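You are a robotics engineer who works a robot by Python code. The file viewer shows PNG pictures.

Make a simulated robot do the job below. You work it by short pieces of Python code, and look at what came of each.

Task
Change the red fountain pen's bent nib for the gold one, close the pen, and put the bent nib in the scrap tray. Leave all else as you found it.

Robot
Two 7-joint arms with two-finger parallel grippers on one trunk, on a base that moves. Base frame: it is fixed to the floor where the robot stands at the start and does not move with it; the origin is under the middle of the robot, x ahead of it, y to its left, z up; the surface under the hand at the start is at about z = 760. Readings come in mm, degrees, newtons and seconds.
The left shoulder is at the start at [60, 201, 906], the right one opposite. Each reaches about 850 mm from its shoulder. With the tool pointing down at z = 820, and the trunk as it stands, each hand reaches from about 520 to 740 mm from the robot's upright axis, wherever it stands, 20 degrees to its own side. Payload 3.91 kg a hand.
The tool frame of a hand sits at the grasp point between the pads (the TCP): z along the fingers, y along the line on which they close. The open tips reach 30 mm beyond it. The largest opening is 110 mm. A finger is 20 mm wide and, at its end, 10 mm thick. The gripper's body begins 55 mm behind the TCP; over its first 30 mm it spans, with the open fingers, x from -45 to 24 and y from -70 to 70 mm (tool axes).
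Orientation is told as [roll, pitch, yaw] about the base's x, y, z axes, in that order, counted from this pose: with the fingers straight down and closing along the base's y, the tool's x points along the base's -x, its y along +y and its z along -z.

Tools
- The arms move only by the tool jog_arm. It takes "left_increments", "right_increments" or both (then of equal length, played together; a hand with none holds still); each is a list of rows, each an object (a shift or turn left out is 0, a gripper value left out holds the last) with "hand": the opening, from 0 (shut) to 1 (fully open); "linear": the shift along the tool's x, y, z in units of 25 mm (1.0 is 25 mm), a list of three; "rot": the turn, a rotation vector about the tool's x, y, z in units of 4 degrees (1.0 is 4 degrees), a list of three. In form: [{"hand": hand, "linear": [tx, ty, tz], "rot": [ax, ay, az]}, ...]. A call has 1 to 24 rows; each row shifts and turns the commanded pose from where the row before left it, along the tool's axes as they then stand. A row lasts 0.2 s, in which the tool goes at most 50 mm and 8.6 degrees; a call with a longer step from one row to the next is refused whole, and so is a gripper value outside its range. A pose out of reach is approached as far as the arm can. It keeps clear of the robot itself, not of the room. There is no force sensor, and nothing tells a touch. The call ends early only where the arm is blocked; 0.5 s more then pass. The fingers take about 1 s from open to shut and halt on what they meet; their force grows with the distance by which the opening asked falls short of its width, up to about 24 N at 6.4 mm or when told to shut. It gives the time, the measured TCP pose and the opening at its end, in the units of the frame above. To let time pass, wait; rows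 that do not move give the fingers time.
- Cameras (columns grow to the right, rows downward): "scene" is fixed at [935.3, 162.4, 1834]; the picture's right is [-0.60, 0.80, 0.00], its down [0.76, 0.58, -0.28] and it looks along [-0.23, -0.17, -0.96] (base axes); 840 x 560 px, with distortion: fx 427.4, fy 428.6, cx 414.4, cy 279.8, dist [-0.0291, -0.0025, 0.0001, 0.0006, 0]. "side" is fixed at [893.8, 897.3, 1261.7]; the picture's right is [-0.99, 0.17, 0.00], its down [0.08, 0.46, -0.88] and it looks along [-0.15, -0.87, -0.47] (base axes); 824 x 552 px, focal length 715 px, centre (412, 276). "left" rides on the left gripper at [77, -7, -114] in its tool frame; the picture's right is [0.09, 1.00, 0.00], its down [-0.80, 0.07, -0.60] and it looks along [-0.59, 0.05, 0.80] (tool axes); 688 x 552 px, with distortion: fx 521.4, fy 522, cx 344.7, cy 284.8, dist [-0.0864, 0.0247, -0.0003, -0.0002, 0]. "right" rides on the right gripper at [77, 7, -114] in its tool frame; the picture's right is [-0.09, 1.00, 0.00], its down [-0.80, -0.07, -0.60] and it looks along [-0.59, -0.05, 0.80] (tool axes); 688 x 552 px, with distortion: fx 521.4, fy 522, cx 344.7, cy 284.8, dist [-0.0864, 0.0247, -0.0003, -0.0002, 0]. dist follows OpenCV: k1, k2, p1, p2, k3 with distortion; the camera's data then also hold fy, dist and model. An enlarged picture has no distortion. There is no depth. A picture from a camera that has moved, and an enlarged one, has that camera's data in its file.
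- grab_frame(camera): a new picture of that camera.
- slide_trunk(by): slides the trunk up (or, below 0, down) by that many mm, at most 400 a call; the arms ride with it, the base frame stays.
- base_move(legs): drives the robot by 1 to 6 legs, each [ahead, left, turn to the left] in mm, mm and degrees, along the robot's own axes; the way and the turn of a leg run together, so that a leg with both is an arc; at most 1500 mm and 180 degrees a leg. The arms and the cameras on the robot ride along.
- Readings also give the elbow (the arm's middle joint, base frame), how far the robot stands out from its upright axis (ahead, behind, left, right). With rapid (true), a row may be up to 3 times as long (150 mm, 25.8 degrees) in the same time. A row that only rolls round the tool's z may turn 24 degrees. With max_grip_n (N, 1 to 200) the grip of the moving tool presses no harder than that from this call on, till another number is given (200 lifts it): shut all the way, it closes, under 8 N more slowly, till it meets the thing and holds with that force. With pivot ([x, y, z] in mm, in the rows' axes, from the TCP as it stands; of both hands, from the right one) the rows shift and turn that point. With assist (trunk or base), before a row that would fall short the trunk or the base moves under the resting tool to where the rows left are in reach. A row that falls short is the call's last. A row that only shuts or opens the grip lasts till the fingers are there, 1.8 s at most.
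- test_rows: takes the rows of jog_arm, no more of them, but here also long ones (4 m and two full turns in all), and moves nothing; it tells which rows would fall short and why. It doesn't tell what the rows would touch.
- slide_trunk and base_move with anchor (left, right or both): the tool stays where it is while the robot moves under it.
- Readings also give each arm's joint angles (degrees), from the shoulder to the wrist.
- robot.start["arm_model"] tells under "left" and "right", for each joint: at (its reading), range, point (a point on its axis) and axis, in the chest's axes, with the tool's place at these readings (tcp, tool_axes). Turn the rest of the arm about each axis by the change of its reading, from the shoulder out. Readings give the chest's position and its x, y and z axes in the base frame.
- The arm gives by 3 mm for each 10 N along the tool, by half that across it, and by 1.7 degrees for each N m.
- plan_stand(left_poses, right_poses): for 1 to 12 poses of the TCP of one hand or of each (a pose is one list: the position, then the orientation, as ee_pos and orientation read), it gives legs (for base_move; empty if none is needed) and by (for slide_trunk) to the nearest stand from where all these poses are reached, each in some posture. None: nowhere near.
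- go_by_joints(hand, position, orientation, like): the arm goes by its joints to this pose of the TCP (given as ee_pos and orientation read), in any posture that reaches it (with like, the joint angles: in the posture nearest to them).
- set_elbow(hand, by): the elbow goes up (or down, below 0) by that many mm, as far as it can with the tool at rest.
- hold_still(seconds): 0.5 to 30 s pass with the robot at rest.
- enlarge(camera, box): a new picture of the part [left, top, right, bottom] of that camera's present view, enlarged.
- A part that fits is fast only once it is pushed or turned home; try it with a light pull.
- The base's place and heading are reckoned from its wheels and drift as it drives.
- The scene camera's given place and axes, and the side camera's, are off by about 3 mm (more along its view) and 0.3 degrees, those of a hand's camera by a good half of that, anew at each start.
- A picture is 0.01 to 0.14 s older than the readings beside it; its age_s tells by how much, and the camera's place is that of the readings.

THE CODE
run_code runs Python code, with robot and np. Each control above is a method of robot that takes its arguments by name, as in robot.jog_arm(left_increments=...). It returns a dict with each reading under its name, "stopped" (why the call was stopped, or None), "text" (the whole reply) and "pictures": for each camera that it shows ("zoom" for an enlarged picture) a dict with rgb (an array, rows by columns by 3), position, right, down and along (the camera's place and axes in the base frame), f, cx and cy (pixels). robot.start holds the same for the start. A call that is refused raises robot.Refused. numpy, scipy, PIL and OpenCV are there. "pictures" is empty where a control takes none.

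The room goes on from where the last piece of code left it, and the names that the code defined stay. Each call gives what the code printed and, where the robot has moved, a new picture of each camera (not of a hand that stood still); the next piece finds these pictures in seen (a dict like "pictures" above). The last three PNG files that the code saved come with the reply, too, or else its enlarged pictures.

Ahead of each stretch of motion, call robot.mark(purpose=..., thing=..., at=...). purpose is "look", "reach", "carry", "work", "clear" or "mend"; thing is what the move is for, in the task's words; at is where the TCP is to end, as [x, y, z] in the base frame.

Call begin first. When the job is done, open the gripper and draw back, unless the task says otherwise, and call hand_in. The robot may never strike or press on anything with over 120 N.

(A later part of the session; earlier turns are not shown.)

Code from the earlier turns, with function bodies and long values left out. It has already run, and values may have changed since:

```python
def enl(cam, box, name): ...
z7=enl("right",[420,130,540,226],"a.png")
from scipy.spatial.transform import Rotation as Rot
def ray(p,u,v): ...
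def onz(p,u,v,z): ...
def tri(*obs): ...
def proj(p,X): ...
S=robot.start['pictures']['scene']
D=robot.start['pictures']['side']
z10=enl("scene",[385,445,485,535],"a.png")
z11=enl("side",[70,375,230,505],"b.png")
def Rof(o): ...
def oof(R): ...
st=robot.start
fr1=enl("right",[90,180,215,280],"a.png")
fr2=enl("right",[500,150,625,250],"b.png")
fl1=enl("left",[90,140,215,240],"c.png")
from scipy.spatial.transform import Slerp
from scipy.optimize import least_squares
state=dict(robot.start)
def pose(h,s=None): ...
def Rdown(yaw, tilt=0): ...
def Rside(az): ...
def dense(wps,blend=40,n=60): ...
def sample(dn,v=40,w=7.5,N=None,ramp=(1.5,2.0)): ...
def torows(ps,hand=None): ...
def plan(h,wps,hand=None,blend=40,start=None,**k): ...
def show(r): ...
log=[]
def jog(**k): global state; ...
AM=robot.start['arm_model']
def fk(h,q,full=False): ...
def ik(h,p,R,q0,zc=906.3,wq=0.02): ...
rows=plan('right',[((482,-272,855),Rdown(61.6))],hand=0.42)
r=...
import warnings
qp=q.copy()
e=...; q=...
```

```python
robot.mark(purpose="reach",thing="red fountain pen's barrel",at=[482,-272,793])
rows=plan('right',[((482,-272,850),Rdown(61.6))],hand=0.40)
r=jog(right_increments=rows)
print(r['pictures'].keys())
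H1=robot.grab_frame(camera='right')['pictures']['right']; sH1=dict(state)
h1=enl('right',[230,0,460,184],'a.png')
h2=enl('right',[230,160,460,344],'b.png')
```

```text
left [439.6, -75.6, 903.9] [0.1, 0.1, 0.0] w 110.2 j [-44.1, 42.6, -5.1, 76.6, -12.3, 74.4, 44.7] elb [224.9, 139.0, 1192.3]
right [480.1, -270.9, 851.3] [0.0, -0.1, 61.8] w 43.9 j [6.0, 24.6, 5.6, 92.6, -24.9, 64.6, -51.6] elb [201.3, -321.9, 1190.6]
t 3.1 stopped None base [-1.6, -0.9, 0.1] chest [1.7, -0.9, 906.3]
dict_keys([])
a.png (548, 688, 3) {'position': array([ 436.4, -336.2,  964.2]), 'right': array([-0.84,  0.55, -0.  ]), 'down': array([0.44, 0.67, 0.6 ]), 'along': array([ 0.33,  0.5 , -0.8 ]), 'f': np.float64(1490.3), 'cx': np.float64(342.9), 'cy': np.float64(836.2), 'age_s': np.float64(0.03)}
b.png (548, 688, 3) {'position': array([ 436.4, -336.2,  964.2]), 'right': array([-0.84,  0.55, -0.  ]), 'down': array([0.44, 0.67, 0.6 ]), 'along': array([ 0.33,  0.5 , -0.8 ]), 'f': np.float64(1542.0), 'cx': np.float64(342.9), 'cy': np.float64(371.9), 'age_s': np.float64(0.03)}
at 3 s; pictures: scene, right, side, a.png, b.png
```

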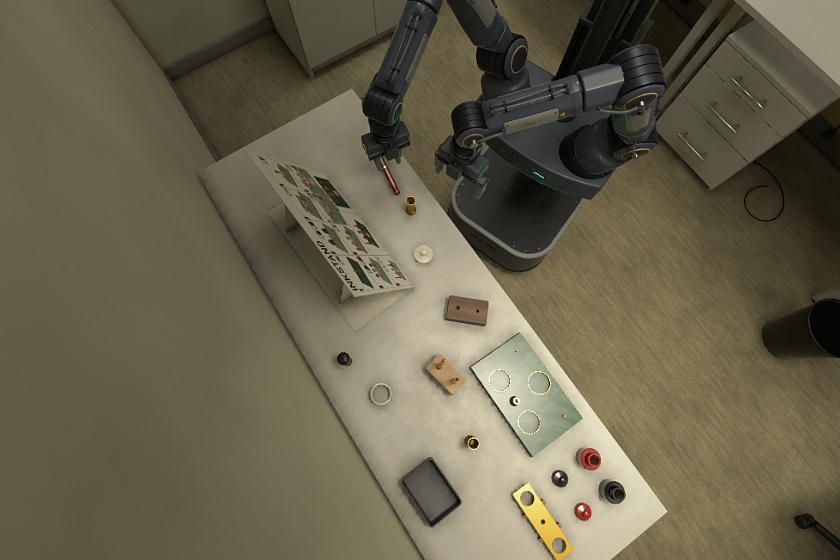

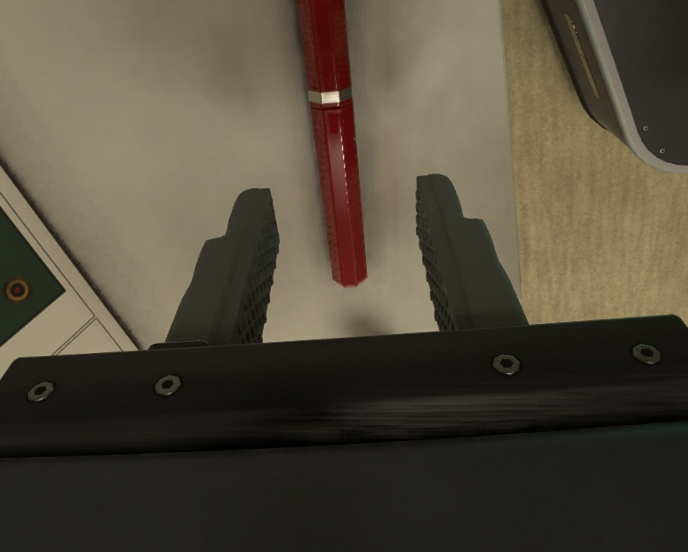

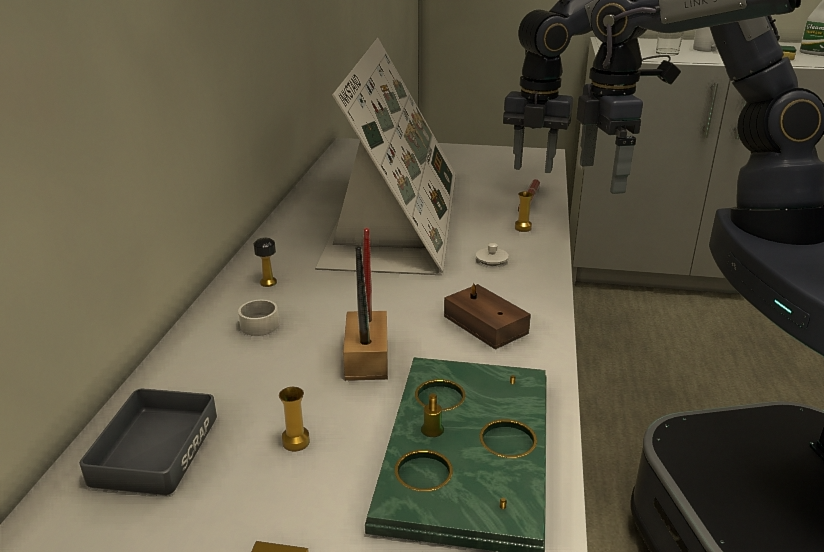

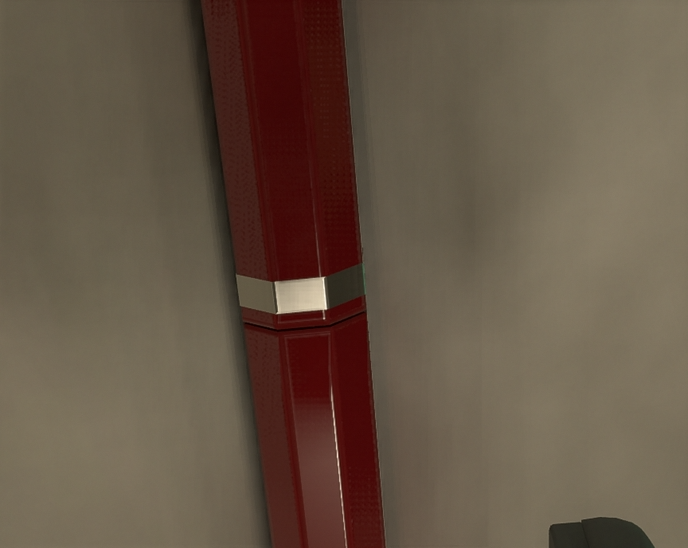

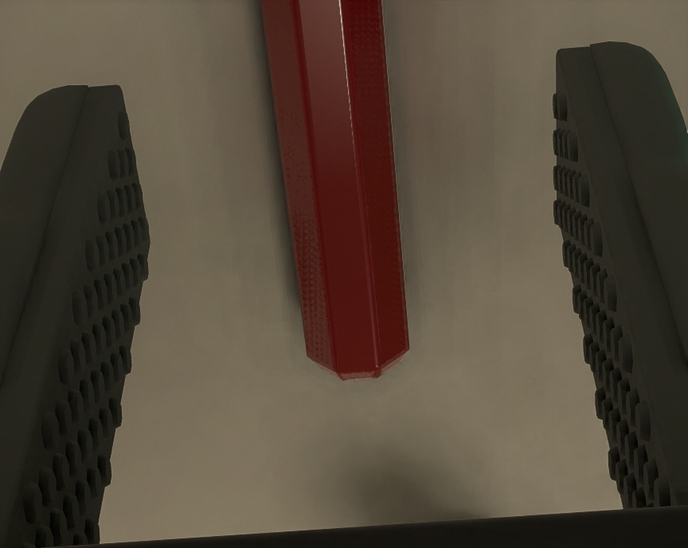

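```python
prs=[((461,352),(325,277)),((489,363),(327,308)),((459,404),(277,313)),((431,395),(275,282))]
for a,b in prs: print(tri((z7,*a),(h1,*b)))
# camera in tool frame, from pictures
def intool(pic,h,s):
    p,R=pose(h,s);d=dict(pic)
    d['position']=R.T@(np.array(pic['position'])-p)
    for k in('right','down','along'): d[k]=R.T@np.array(pic[k])
    return d
for pic,s in((z7,st),(h1,sH1)):
    d=intool(pic,'right',s);print(d['position'],np.round(d['right'],4).tolist(),np.round(d['along'],4).tolist())
def corr(pic,h,s,c):
    p,R=pose(h,s);d=dict(pic);Q=R@Rot.from_rotvec(np.radians(c[3:6])).as_matrix()@R.T
    d['position']=np.array(pic['position'])+R@c[:3]
    for k in('right','down','along'): d[k]=Q@np.array(pic[k])
    return d
obsR=[(fr1,st,(10,-1),(428,100)),(fr1,st,(-10,-1),(516,381)),(fr2,st,(10,1),(134,110)),(fr2,st,(-10,1),(95,413)),(h2,sH1,(10,-1),(122,85)),(h2,sH1,(-10,-1),(150,246)),(h2,sH1,(10,1),(557,48))]
def fcal(c,obs,h):
    res=list(c[:3]/1.7)+list(c[3:6]/0.17)+[c[6]/0.7,c[7]/0.4,c[8]/0.4]
    for pic,s,(x,sg),uv in obs:
        p,R=pose(h,s);X=p+R@np.array([x+np.sign(x)*c[7],sg*(s[h+'_gripper_width']/2+c[6]),30+c[8]])
        res+=list((proj(corr(pic,h,s,c),X)-uv)/(pic['f']/170*0.15))
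    return np.array(res)
sol=least_squares(fcal,np.zeros(9),args=(obsR,'right'));cR=sol.x;print(cR,sol.fun, np.sqrt(np.diag(np.linalg.inv(sol.jac.T@sol.jac))))
for a,b in prs: print(tri((corr(z7,'right',st,cR),*a),(corr(h1,'right',sH1,cR),*b)))
```

```text
(array([ 468.  , -293.67,  777.69]), [0.82, 0.82])
(array([ 469.79, -290.28,  777.87]), [0.61, 0.61])
(array([ 475.4 , -293.25,  777.54]), [0.79, 0.79])
(array([ 473.38, -296.86,  778.24]), [1.04, 1.04])
[  77.21    7.36 -112.85] [-0.0867, 0.9963, -0.0001] [-0.5924, -0.0515, 0.8041]
[  78.      7.66 -113.04] [-0.0882, 0.9961, 0.0021] [-0.592, -0.0542, 0.804]
[ 1.64 -0.41 -4.14  0.1   0.01 -0.01  0.76  0.01  0.23] [ 0.96 -0.24 -2.44  0.6   0.05 -0.07  1.08  0.02  0.57 -1.63 -2.79  0.08 -0.81 -0.21 -1.36 -0.15 -1.86 -0.15  1.44  1.91  2.3   0.24  3.13] [0.49 0.46 0.63 0.13 0.16 0.09 0.14 0.07 0.39]
(array([ 468.55, -293.93,  777.36]), [0.31, 0.31])
(array([ 470.42, -290.43,  777.39]), [0.12, 0.12])
(array([ 476.18, -293.43,  776.95]), [0.27, 0.27])
(array([ 474.06, -297.15,  777.83]), [0.51, 0.51])
at 3 s; pictures: none, as the robot has not moved
```

```python
def nomcam(h):
    sg=1 if h=='right' else -1
    r=np.array([-0.0872*sg,0.9962,0]);a=np.array([-0.592,-0.0518*sg,0.804]);a/=np.linalg.norm(a);r-=a*(a@r);r/=np.linalg.norm(r)
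    return np.array([77.2,7*sg,-113.6]),r,np.cross(a,r),a
CAL={'right':np.zeros(9),'left':np.zeros(9)}
def tcam(pic,h,c=None):
    c=CAL[h] if c is None else c
    p,r,d,a=nomcam(h);Q=Rot.from_rotvec(np.radians(c[3:6])).as_matrix()
    o=dict(pic);o.update(position=p+c[:3],right=Q@r,down=Q@d,along=Q@a);return o
def wcam(pic,h,s=None,c=None):
    t=tcam(pic,h,c);p,R=pose(h,s)
    t.update(position=p+R@t['position'],right=R@t['right'],down=R@t['down'],along=R@t['along']);return t
def fcal(c,obs,h):
    res=list(c[:3]/1.7)+list(c[3:6]/0.17)+[c[6]/0.7,c[7]/0.4,c[8]/0.4]
    for pic,w,(x,sg),uv in obs:
        X=np.array([x+np.sign(x)*c[7],sg*(w/2+c[6]),30+c[8]])
        res+=list((proj(tcam(pic,h,c),X)-uv)/(pic['f']/170*0.15))
    return np.array(res)
obsR=[(fr1,110,(10,-1),(428,100)),(fr1,110,(-10,-1),(516,381)),(fr2,110,(10,1),(134,110)),(fr2,110,(-10,1),(95,413)),(h2,44,(10,-1),(122,85)),(h2,44,(-10,-1),(150,246)),(h2,44,(10,1),(557,48))]
sol=least_squares(fcal,np.zeros(9),args=(obsR,'right'));CAL['right']=sol.x;print(sol.x,sol.fun)
for a,b in prs: print(tri((wcam(z7,'right',st),*a),(wcam(h1,'right',sH1),*b)))
W1,W2=wcam(h1,'right',sH1),wcam(h2,'right',sH1)
zt=777.0
for n,(W,u,v) in dict(j=(W1,303,328),topL=(W1,247,0),topR=(W1,301,0),e1=(W2,337,372),e2=(W2,377,368)).items(): print(n,onz(W,u,v,zt))
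print('sil',onz(W1,244,325,zt-4.5),onz(W1,367,316,zt-4.5),onz(W2,307,355,zt-4.5),onz(W2,409,348,zt-4.5))
```

```text
[ 1.68 -0.41 -3.14 -0.    0.02 -0.05  0.56 -0.08  0.17] [ 0.99 -0.24 -1.85 -0.02  0.13 -0.27  0.81 -0.21  0.43 -0.82 -0.34  0.55  0.72  0.25  0.74  0.41 -0.84 -0.72 -0.87  1.1  -0.17 -0.67  0.75]
(array([ 468.86, -293.21,  776.16]), [0.48, 0.48])
(array([ 470.72, -289.71,  776.23]), [0.29, 0.29])
(array([ 476.5 , -292.71,  775.76]), [0.45, 0.45])
(array([ 474.4 , -296.43,  776.59]), [0.68, 0.68])
j [ 474.5  -289.19  777.  ]
topL [ 459.21 -323.04  777.  ]
topR [ 454.12 -319.71  777.  ]
e1 [ 515.05 -219.49  777.  ]
e2 [ 509.48 -216.76  777.  ]
sil [ 481.59 -292.57  772.5 ] [ 467.57 -284.79  772.5 ] [ 519.   -222.04  772.5 ] [ 504.94 -214.46  772.5 ]
at 3 s; pictures: none, as the robot has not moved
```

```python
rows=plan('right',[((484.0,-271.1,793.6),Rdown(62.0))],hand=0.34,v=22)
r=jog(right_increments=rows)
g1=enl('right',[230,60,460,244],'a.png');sg1=dict(state)
g2=enl('side',[490,160,570,215],'b.png')
```

```text
left [439.6, -75.6, 903.9] [0.1, 0.1, 0.0] w 110.2 j [-44.1, 42.6, -5.1, 76.6, -12.3, 74.4, 44.7] elb [224.9, 139.0, 1192.3]
right [485.5, -272.6, 794.0] [0.1, 0.0, 61.8] w 37.7 j [7.4, 30.2, 4.0, 95.1, -26.9, 56.2, -50.3] elb [228.2, -319.8, 1170.7]
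t 4.7 stopped None base [-1.6, -0.9, 0.1] chest [1.8, -0.9, 906.3]
a.png (548, 688, 3) {'position': array([ 442.6, -334.9,  908. ]), 'right': array([-0.84,  0.55, -0.  ]), 'down': array([0.44, 0.67, 0.59]), 'along': array([ 0.33,  0.5 , -0.8 ]), 'f': np.float64(1518.2), 'cx': np.float64(342.9), 'cy': np.float64(666.5), 'age_s': np.float64(0.053)}
b.png (552, 824, 3) {'position': array([ 893.8,  897.3, 1261.7]), 'right': array([-0.99,  0.17,  0.  ]), 'down': array([ 0.08,  0.46, -0.88]), 'along': array([-0.15, -0.87, -0.47]), 'f': np.float64(7176.5), 'cx': np.float64(-772.3), 'cy': np.float64(1164.2), 'age_s': np.float64(0.021)}
at 5 s; pictures: scene, right, side, a.png, b.png
```

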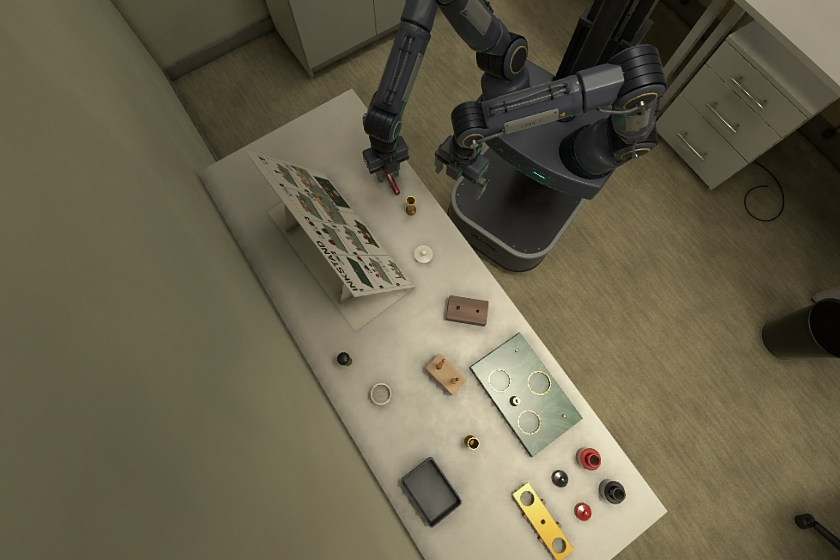

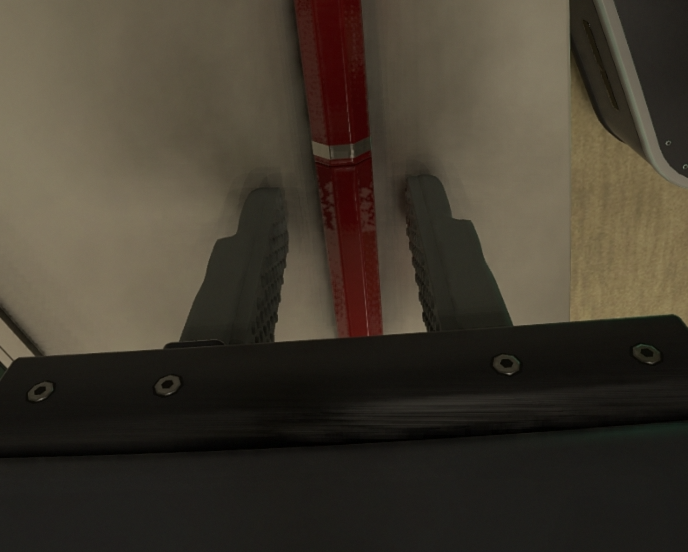

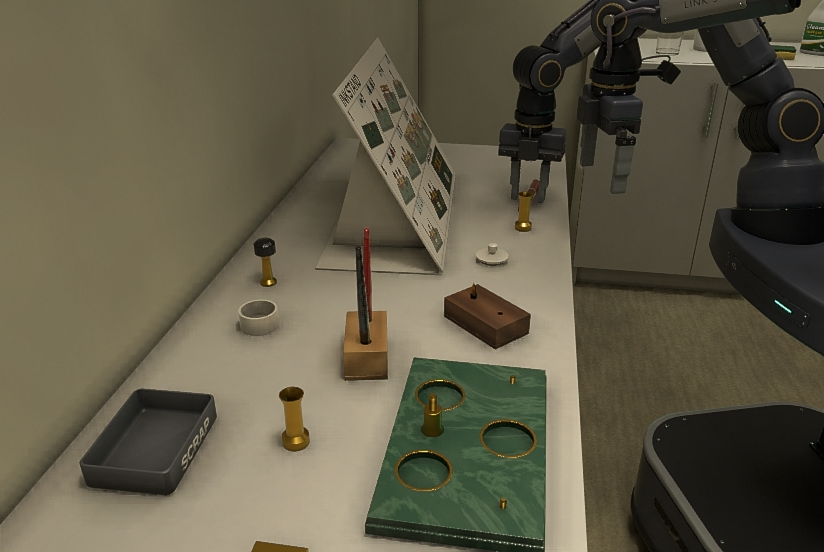

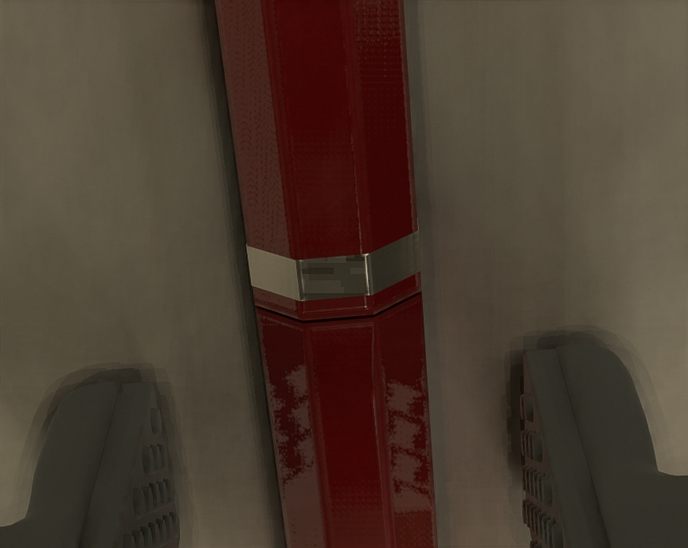

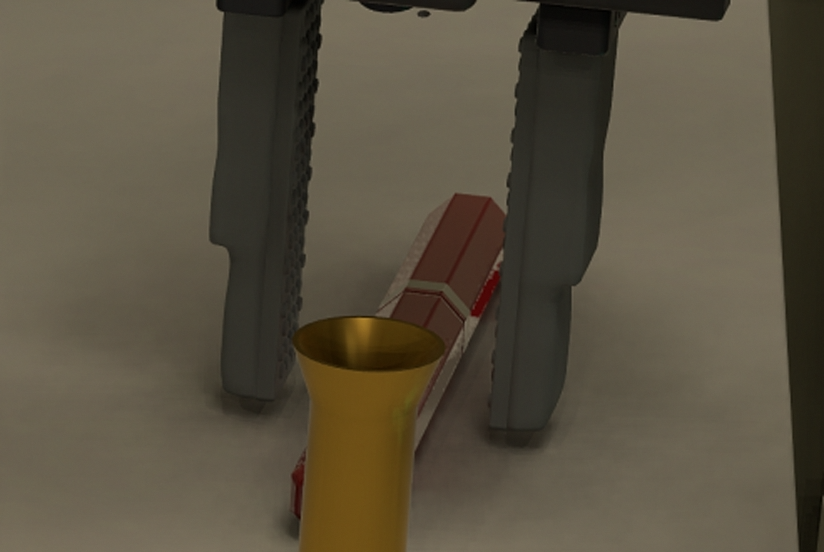

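```python
r=robot.grab_frame(camera='right');print(r['text']);print(r.keys())
pc=r['pictures']['right'];print({k:np.round(v,4).tolist() for k,v in pc.items() if k in('position','right','down','along')})
print(log[-1]['text'])
T=tcam(g1,'right')
for z in (15,16,17,18):
    print(z,[onz(T,u,v,z) for u,v in((297,260),(367,254),(370,294),(300,300),(337,320))])
```

```text
taken
dict_keys(['stopped', 'text', 'taken', 'pictures'])
{'position': [442.6, -334.9, 908.0], 'right': [-0.8364, 0.5481, -0.001], 'down': [0.4402, 0.6729, 0.5946], 'along': [0.3266, 0.4968, -0.804]}
clock: 4.7
left_ee_pos: [439.6, -75.6, 903.9]
left_orientation: [0.1, 0.1, 0.0]
left_gripper_width: 110.2
left_joint angles: [-44.1, 42.6, -5.1, 76.6, -12.3, 74.4, 44.7]
left_elbow: [224.9, 139.0, 1192.3]
right_ee_pos: [485.5, -272.6, 794.0]
right_orientation: [0.1, 0.0, 61.8]
right_gripper_width: 37.7
right_joint angles: [7.4, 30.2, 4.0, 95.1, -26.9, 56.2, -50.3]
right_elbow: [228.2, -319.8, 1170.7]
right joints allow a turn about the tool's z of: [280.0, -140.0]
trunk travel left (down, up): [-350.0, 240.0]
robot x, y, heading: [-1.6, -0.9, 0.1]
stands out: [546.0, 287.0, 298.0, 390.0]
chest position: [1.8, -0.9, 906.3]
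chest axes: [[1.0, 0.0, -0.002], [0.0, 1.0, 0.0009], [0.002, -0.0009, 1.0]]
15 [array([27.65, -2.  , 15.  ]), array([27.66,  4.33, 15.  ]), array([23.87,  4.31, 15.  ]), array([23.85, -2.12, 15.  ]), array([21.61,  1.08, 15.  ])]
16 [array([27.26, -2.06, 16.  ]), array([27.28,  4.31, 16.  ]), array([23.45,  4.29, 16.  ]), array([23.43, -2.19, 16.  ]), array([21.18,  1.04, 16.  ])]
17 [array([26.87, -2.13, 17.  ]), array([26.89,  4.29, 17.  ]), array([23.03,  4.27, 17.  ]), array([23.01, -2.25, 17.  ]), array([20.74,  1.  , 17.  ])]
18 [array([26.48, -2.19, 18.  ]), array([26.5 ,  4.27, 18.  ]), array([22.62,  4.26, 18.  ]), array([22.59, -2.32, 18.  ]), array([20.31,  0.96, 18.  ])]
at 5 s; pictures: none, as the robot has not moved
```

```python
r=jog(right_increments=[dict(hand=0.0)])
g3=enl('right',[230,60,460,244],'a.png');sg3=dict(state)
PEN_PICK=pose('right')
```

```text
left [439.6, -75.6, 903.8] [0.1, 0.1, 0.0] w 110.2 j [-44.1, 42.6, -5.1, 76.6, -12.3, 74.4, 44.7] elb [224.9, 139.0, 1192.3]
right [485.9, -272.9, 792.9] [0.0, 0.0, 61.8] w 15.3 j [7.5, 30.1, 4.1, 95.2, -26.9, 56.3, -50.5] elb [227.7, -323.9, 1173.3]
t 5.5 stopped None base [-1.6, -0.9, 0.1] chest [1.8, -0.9, 906.3]
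a.png (548, 688, 3) {'position': array([ 442.1, -337.4,  907. ]), 'right': array([-0.84,  0.55,  0.  ]), 'down': array([0.44, 0.67, 0.59]), 'along': array([ 0.32,  0.5 , -0.81]), 'f': np.float64(1518.2), 'cx': np.float64(342.9), 'cy': np.float64(666.5), 'age_s': np.float64(0.052)}
at 6 s; pictures: scene, right, side, a.png
```

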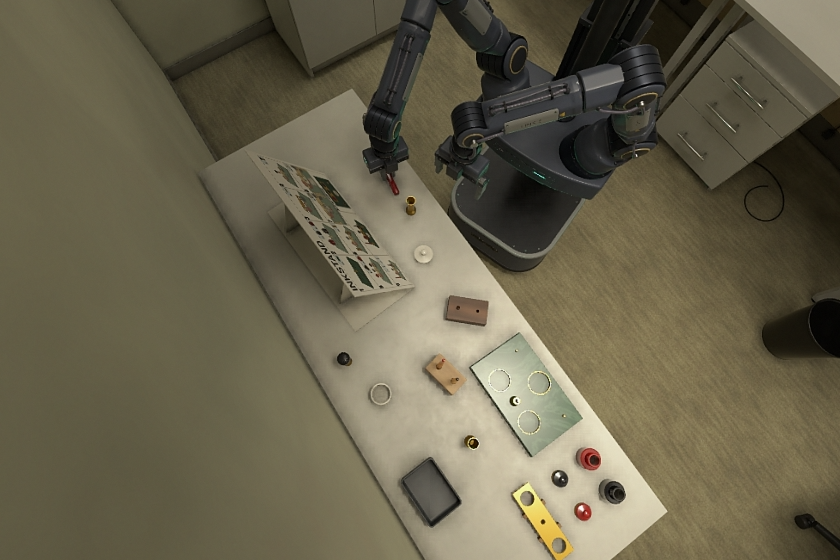

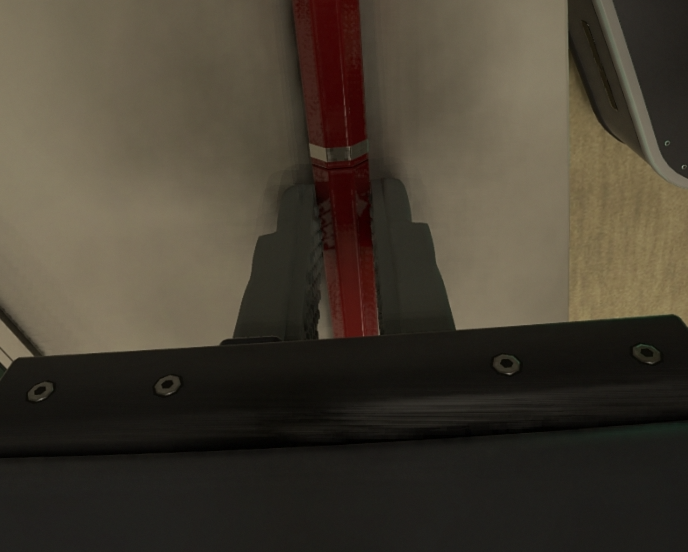

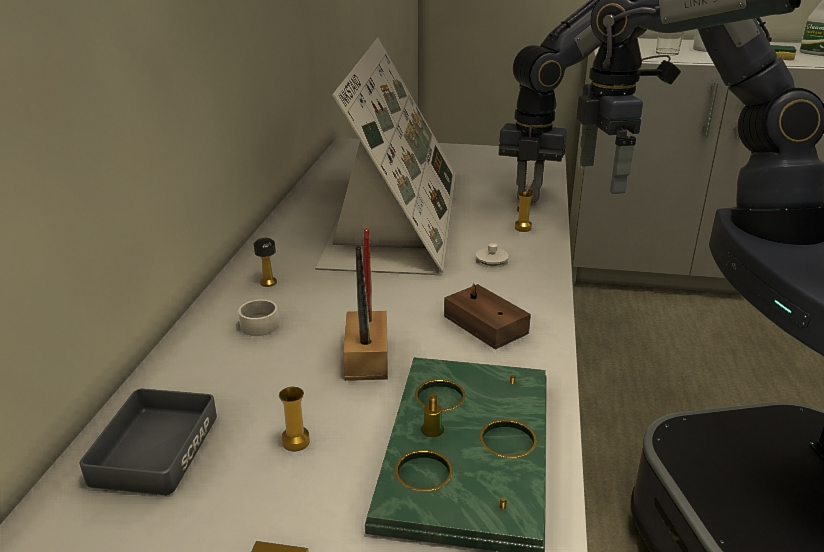

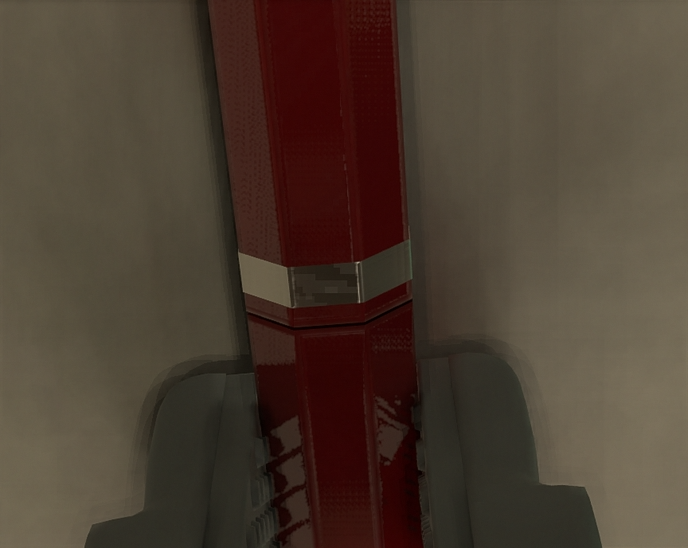

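```python
def sstep(t): t=np.clip(t,0,1);return t*t*(3-2*t)
def trap(N,a,b,r0=1.0,r1=1.5):
    tt=np.linspace(0,N,N*40+1);v=np.clip(np.minimum((tt-a)/r0,(b-tt)/r1),0,1);c=np.r_[0,np.cumsum((v[1:]+v[:-1])/2)];return (c/c[-1])[::40]
N=24;k=np.arange(N+1)
p0,R0=np.array([485.4,-272.0,793.5]),Rdown(61.9)
p1,R1=np.array([423.7,-123.7,915.]),Rside(75)
rv=Rot.from_matrix(R0.T@R1).as_rotvec()
f=trap(N,2,24,1.5,2.0);fxy=sstep((k-3)/21);fz=sstep(k/8)*0.88+0.12*sstep((k-6)/16)
psR=[(np.r_[p0[:2]+(p1[:2]-p0[:2])*fxy[i],p0[2]+(p1[2]-p0[2])*fz[i]],R0@Rot.from_rotvec(rv*f[i]).as_matrix()) for i in k]
rowsR=torows(psR)
pl0,Rl0=np.array([439.5,-75.5,903.7]),Rdown(0)
pl1=np.array([430,-100,1058.]);g=sstep(k/14)
psL=[(pl0+(pl1-pl0)*g[i],Rdown(-15*g[i])) for i in k]
rowsL=torows(psL,hand=0.36)
print(max(np.linalg.norm(r['rot'])*4 for r in rowsR),max(np.linalg.norm(r['linear'])*25 for r in rowsR))
# clearance of the barrel's tail to the brass funnel
print(min(np.linalg.norm(p+R@np.array([-62,0,24.5])-[531,-153,828]) for p,R in psR))
t=robot.test_rows(left_increments=rowsL,right_increments=rowsR);print(t['text'])
if 'every row' in t['text']:
    robot.mark(purpose="carry",thing="red fountain pen, held upright to be opened",at=list(p1))
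    r=jog(left_increments=rowsL,right_increments=rowsR);print(r['stands out'])
```

```text
8.431951231285424 19.863112566940075
52.63271636490796
every row is in reach
left [428.4, -99.3, 1058.2] [0.1, 0.3, -14.8] w 40.4 j [-48.0, 43.9, -0.8, 48.0, -13.1, 103.0, 31.3] elb [220.2, 118.8, 1193.6]
right [423.2, -123.7, 914.5] [73.7, 89.9, -31.2] w 15.3 j [17.2, 25.8, -2.6, 118.9, 76.3, 77.2, 30.6] elb [201.0, -346.8, 1179.1]
t 11.3 stopped None base [-1.6, -0.9, 0.1] chest [1.6, -1.0, 906.3]
[483.0, 287.0, 298.0, 414.0]
at 11 s; pictures: scene, right, left, side
```

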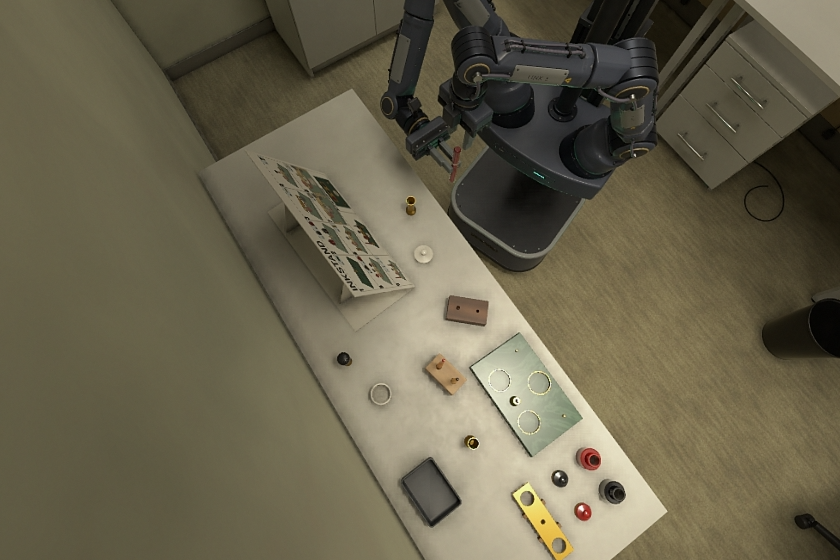

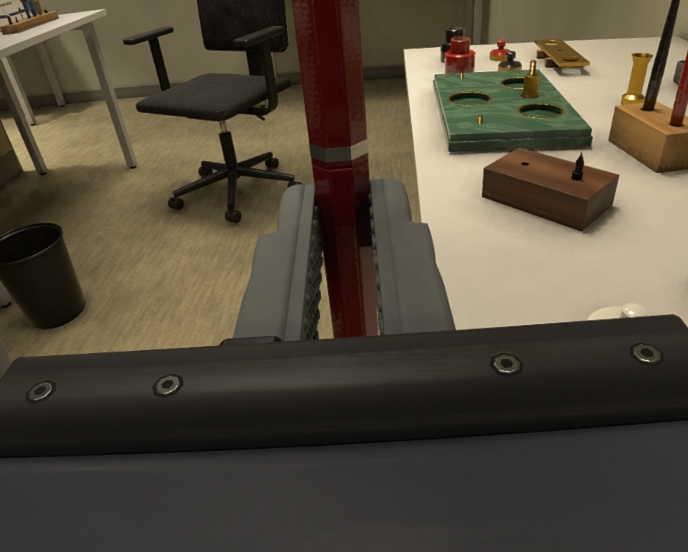

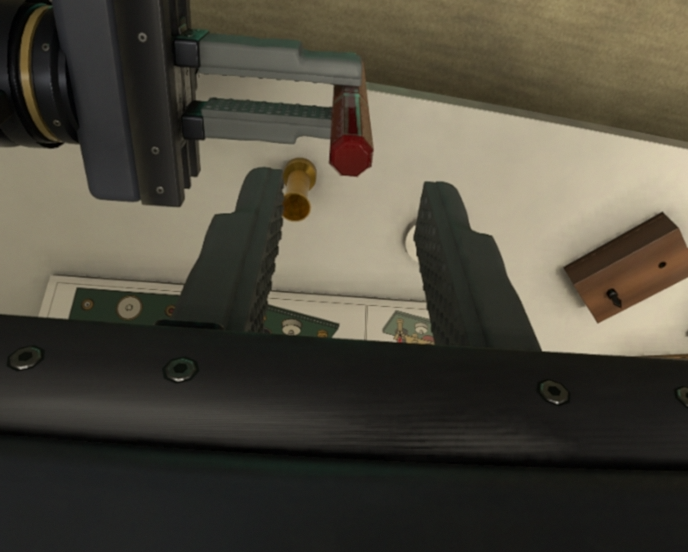

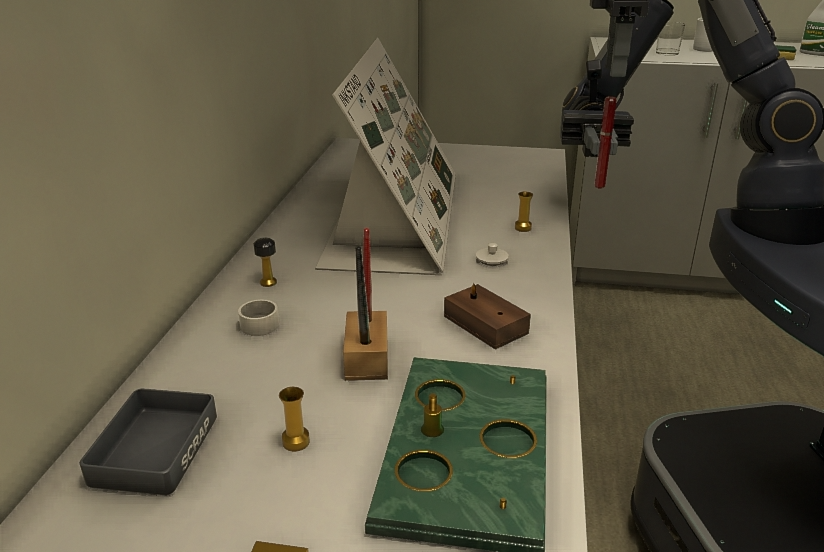

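```python
sW0=dict(state)
w1=enl('side',[540,30,720,200],'a.png')
w2=enl('scene',[360,60,620,280],'b.png')
w3=enl('left',[235,40,465,280],'c.png')
nb_r=robot.enlarge(camera='right',box=[475,130,630,240])['pictures']['zoom']
nb_l=robot.enlarge(camera='left',box=[555,205,688,330])['pictures']['zoom']
```

```text
a.png (552, 824, 3) {'position': array([ 893.8,  897.3, 1261.7]), 'right': array([-0.99,  0.17,  0.  ]), 'down': array([ 0.08,  0.46, -0.88]), 'along': array([-0.15, -0.87, -0.47]), 'f': np.float64(2321.8), 'cx': np.float64(-295.9), 'cy': np.float64(798.8), 'age_s': np.float64(0.041)}
b.png (564, 840, 3) {'position': array([ 935.3,  162.4, 1834. ]), 'right': array([-0.6,  0.8,  0. ]), 'down': array([ 0.76,  0.58, -0.28]), 'along': array([-0.23, -0.17, -0.96]), 'f': np.float64(1082.8), 'cx': np.float64(225.2), 'cy': np.float64(563.8), 'age_s': np.float64(0.025)}
c.png (548, 688, 3) {'position': array([ 352.6,  -86.5, 1173.1]), 'right': array([0.17, 0.99, 0.  ]), 'down': array([ 0.8 , -0.14,  0.59]), 'along': array([ 0.58, -0.1 , -0.81]), 'f': np.float64(1164.4), 'cx': np.float64(331.6), 'cy': np.float64(558.3), 'age_s': np.float64(0.054)}
at 11 s; pictures: a.png, b.png, c.png
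```

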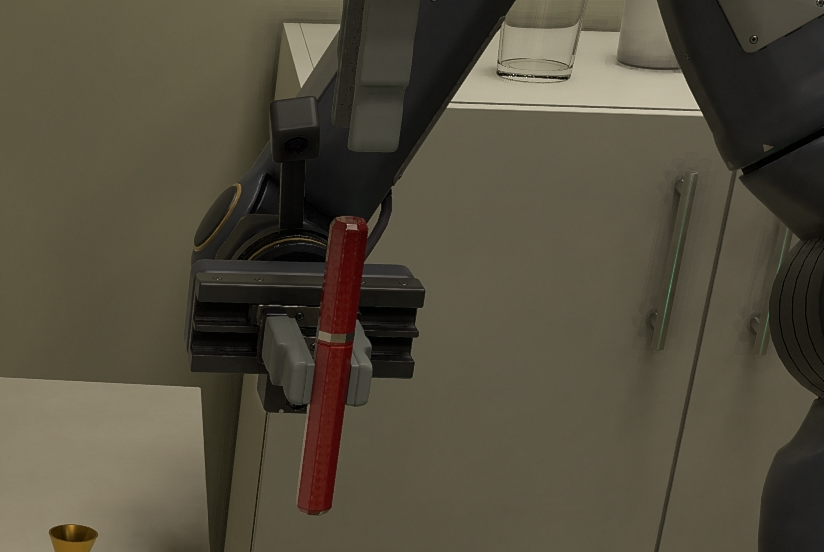

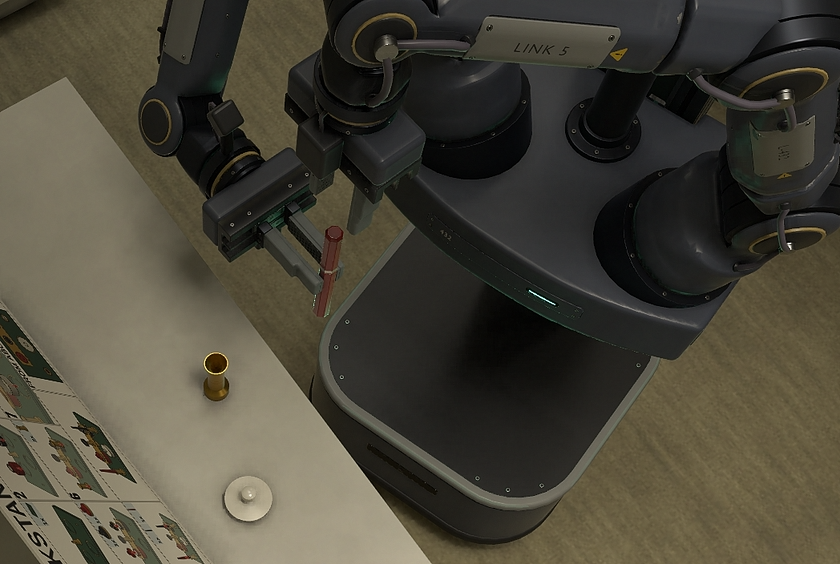

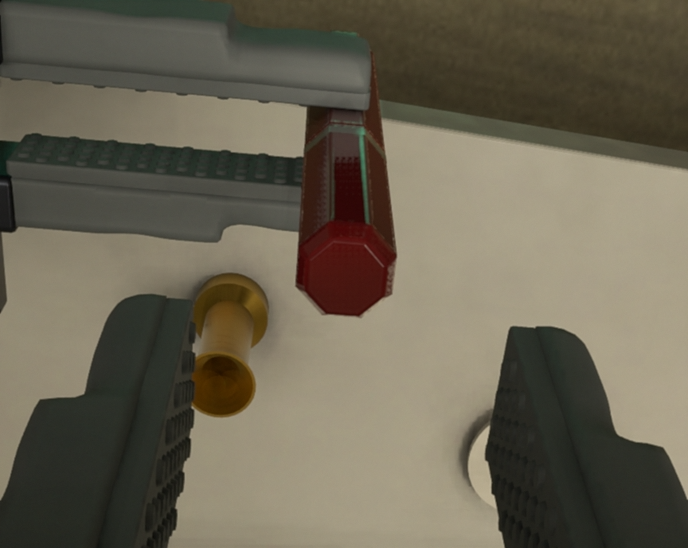

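```python
print('chest light',tri((S,539,175),(D,783,306)))
print('tray',[tri((z10,*a),(z11,*b)) for a,b in (((393,76),(677,84)),((210,228),(368,60)),((397,513),(115,378)),((583,358),(482,414)))])
# left-arm tour in the robot's own frame, as it will be at the new stand
tour=[pose('left'),(np.array([430,-100,990.]),Rdown(-15)),(np.array([430,-100,1050.]),Rdown(-15)),(np.array([345,120,900.]),Rdown(-15)),(np.array([345,120,815.]),Rdown(-15)),(np.array([430,26,825.]),Rdown(-15)),(np.array([450,250,950.]),Rdown(0)),(np.array([715,340,900.]),Rdown(10,20)),(np.array([715,340,800.]),Rdown(10,20))]
rows=torows(tour);t=robot.test_rows(left_increments=rows);print(t['text'])
```

```text
chest light (array([183.44,  62.17, 705.87]), [3.9, 3.9])
tray [(array([1002.33,  259.91,  792.55]), [0.41, 0.41]), (array([1081.94,  237.13,  792.81]), [2.17, 2.17]), (array([1116.53,  346.45,  792.15]), [0.65, 0.65]), (array([1036.08,  370.33,  791.25]), [1.06, 1.06])]
every row is in reach
at 11 s; pictures: scene, side
```

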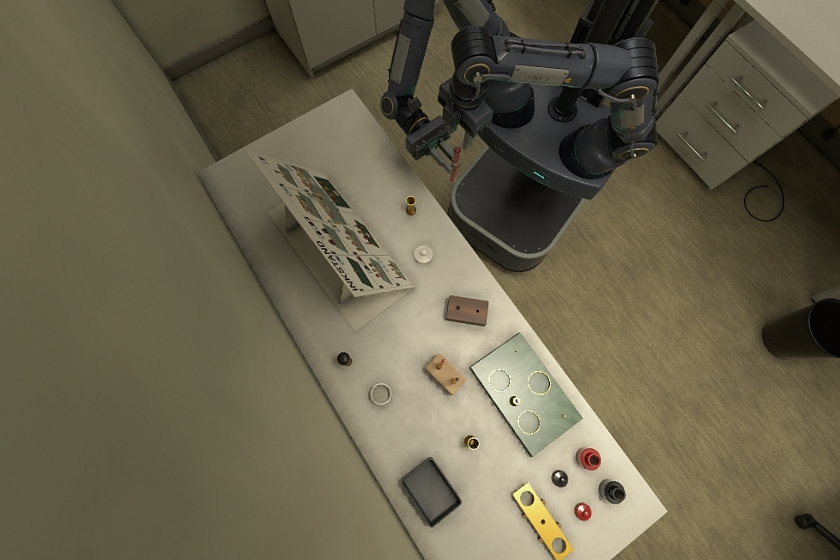

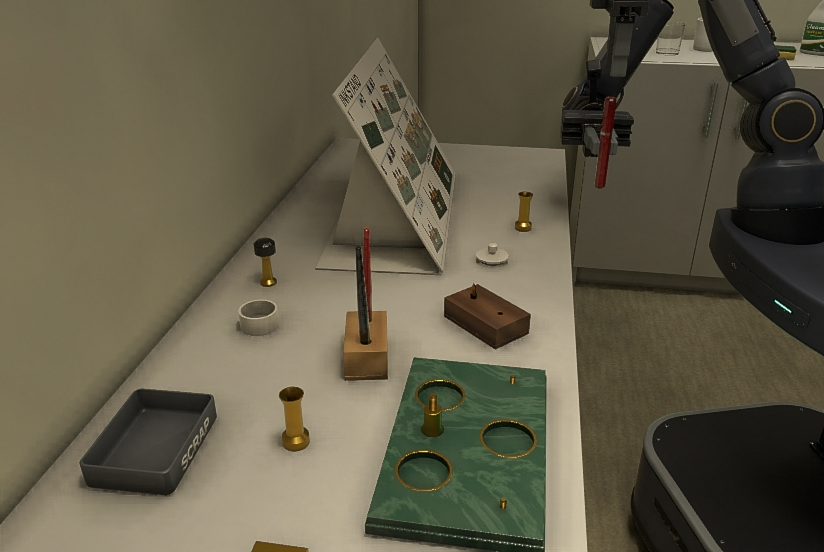

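```python
robot.mark(purpose="carry",thing="red fountain pen, to the stand by the gold nib and the scrap tray",at=[627,-32,915])
r=robot.base_move(legs=[[230,268,-19.3]]);state=r;log.append(r);show(r)
sW1=dict(state)
w4=enl('left',[235,40,465,280],'a.png')
w5=enl('right',[230,0,460,200],'b.png')
```

```text
left [652.6, 1.8, 1058.9] [-0.1, 0.3, -33.3] w 40.4 j [-48.0, 43.8, -0.8, 47.9, -13.1, 103.1, 31.3] elb [522.8, 279.6, 1192.8]
right [639.1, -18.9, 915.1] [72.2, 89.8, -51.3] w 15.3 j [17.2, 25.8, -2.6, 118.9, 76.3, 77.2, 30.6] elb [358.9, -161.5, 1175.9]
t 13.9 stopped None base [278.5, 231.4, -18.2] chest [277.3, 230.1, 905.3]
a.png (548, 688, 3) {'position': array([ 584. ,   37.8, 1173.3]), 'right': array([0.47, 0.88, 0.  ]), 'down': array([ 0.71, -0.38,  0.59]), 'along': array([ 0.52, -0.28, -0.81]), 'f': np.float64(1164.4), 'cx': np.float64(331.6), 'cy': np.float64(558.3), 'age_s': np.float64(0.039)}
b.png (548, 688, 3) {'position': array([ 582. , -117.9,  991.2]), 'right': array([ 0.83, -0.55, -0.09]), 'down': array([-0.38, -0.46, -0.8 ]), 'along': array([ 0.4 ,  0.7 , -0.59]), 'f': np.float64(1375.3), 'cx': np.float64(342.9), 'cy': np.float64(771.7), 'age_s': np.float64(0.025)}
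at 14 s; pictures: scene, right, left, side, a.png, b.png
```

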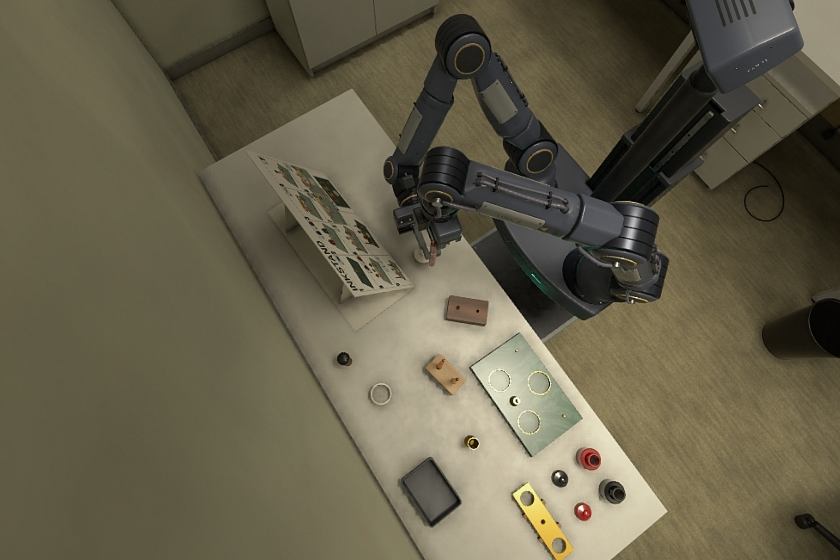

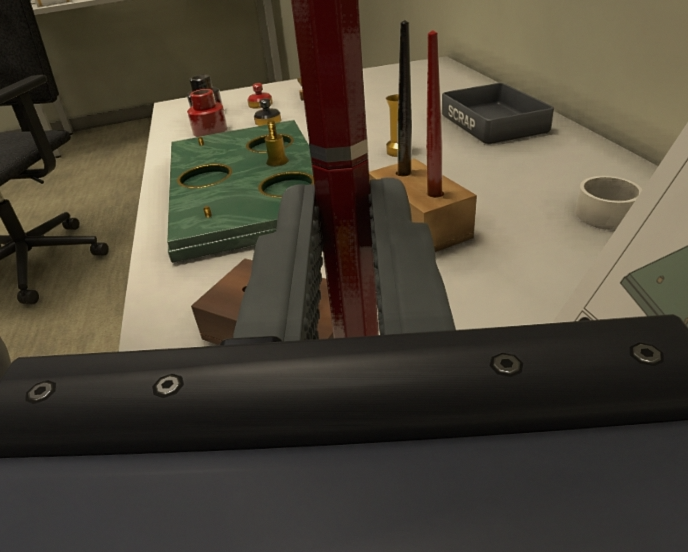

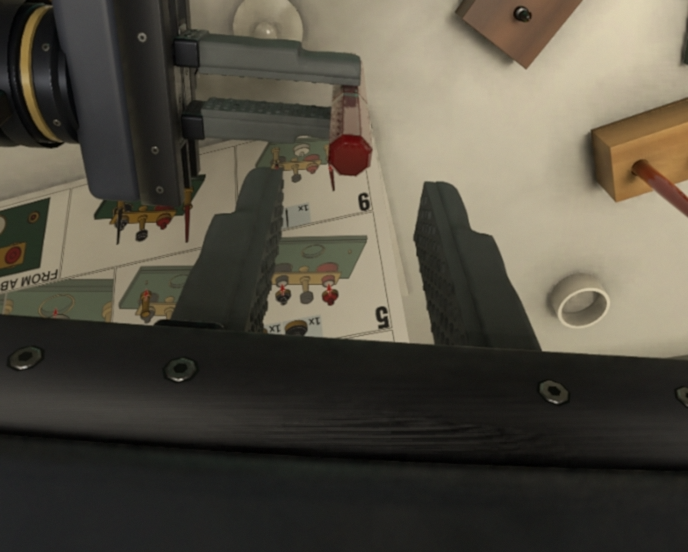

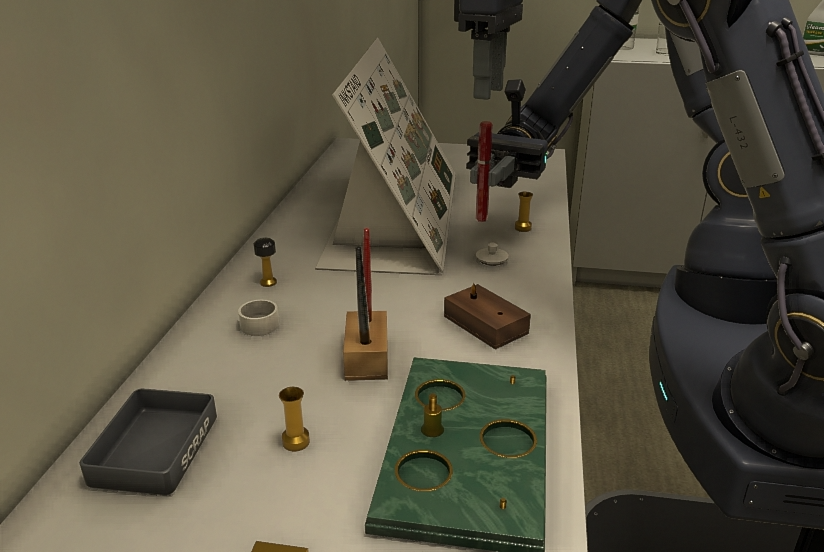

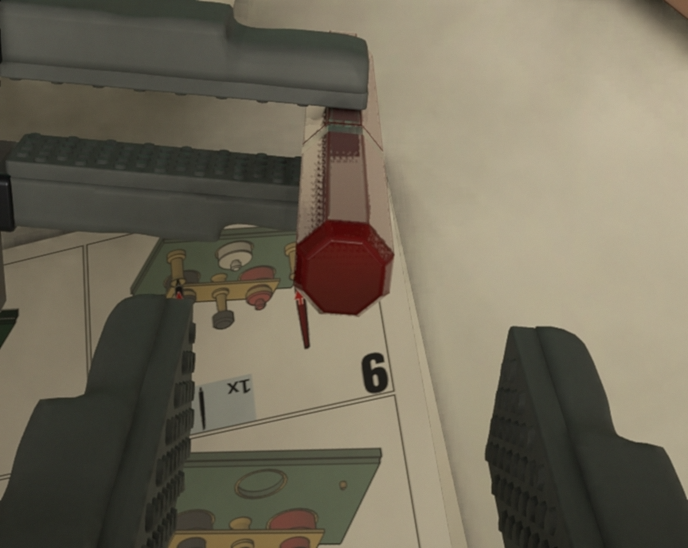

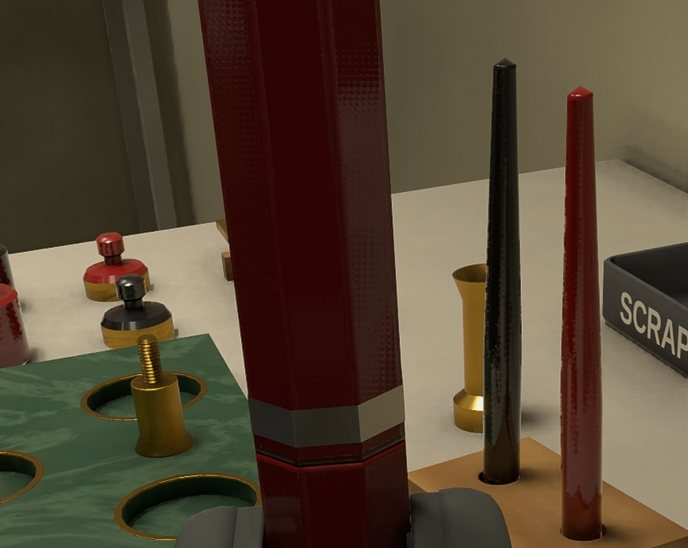

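```python
l1=enl('left',[255,125,455,285],'a.png')
l2=enl('left',[505,175,630,275],'b.png')
s1=enl('side',[440,60,540,230],'c.png')
```

```text
a.png (548, 688, 3) {'position': array([ 584. ,   37.8, 1173.3]), 'right': array([0.47, 0.88, 0.  ]), 'down': array([ 0.71, -0.38,  0.59]), 'along': array([ 0.52, -0.28, -0.81]), 'f': np.float64(1767.3), 'cx': np.float64(308.4), 'cy': np.float64(547.2), 'age_s': np.float64(0.039)}
b.png (548, 688, 3) {'position': array([ 584. ,   37.8, 1173.3]), 'right': array([0.47, 0.88, 0.  ]), 'down': array([ 0.71, -0.38,  0.59]), 'along': array([ 0.52, -0.28, -0.81]), 'f': np.float64(2718.6), 'cx': np.float64(-842.9), 'cy': np.float64(593.7), 'age_s': np.float64(0.039)}
c.png (552, 824, 3) {'position': array([ 893.8,  897.3, 1261.7]), 'right': array([-0.99,  0.17,  0.  ]), 'down': array([ 0.08,  0.46, -0.88]), 'along': array([-0.15, -0.87, -0.47]), 'f': np.float64(2321.8), 'cx': np.float64(158.7), 'cy': np.float64(701.4), 'age_s': np.float64(0.026)}
at 14 s; pictures: a.png, b.png, c.png
```

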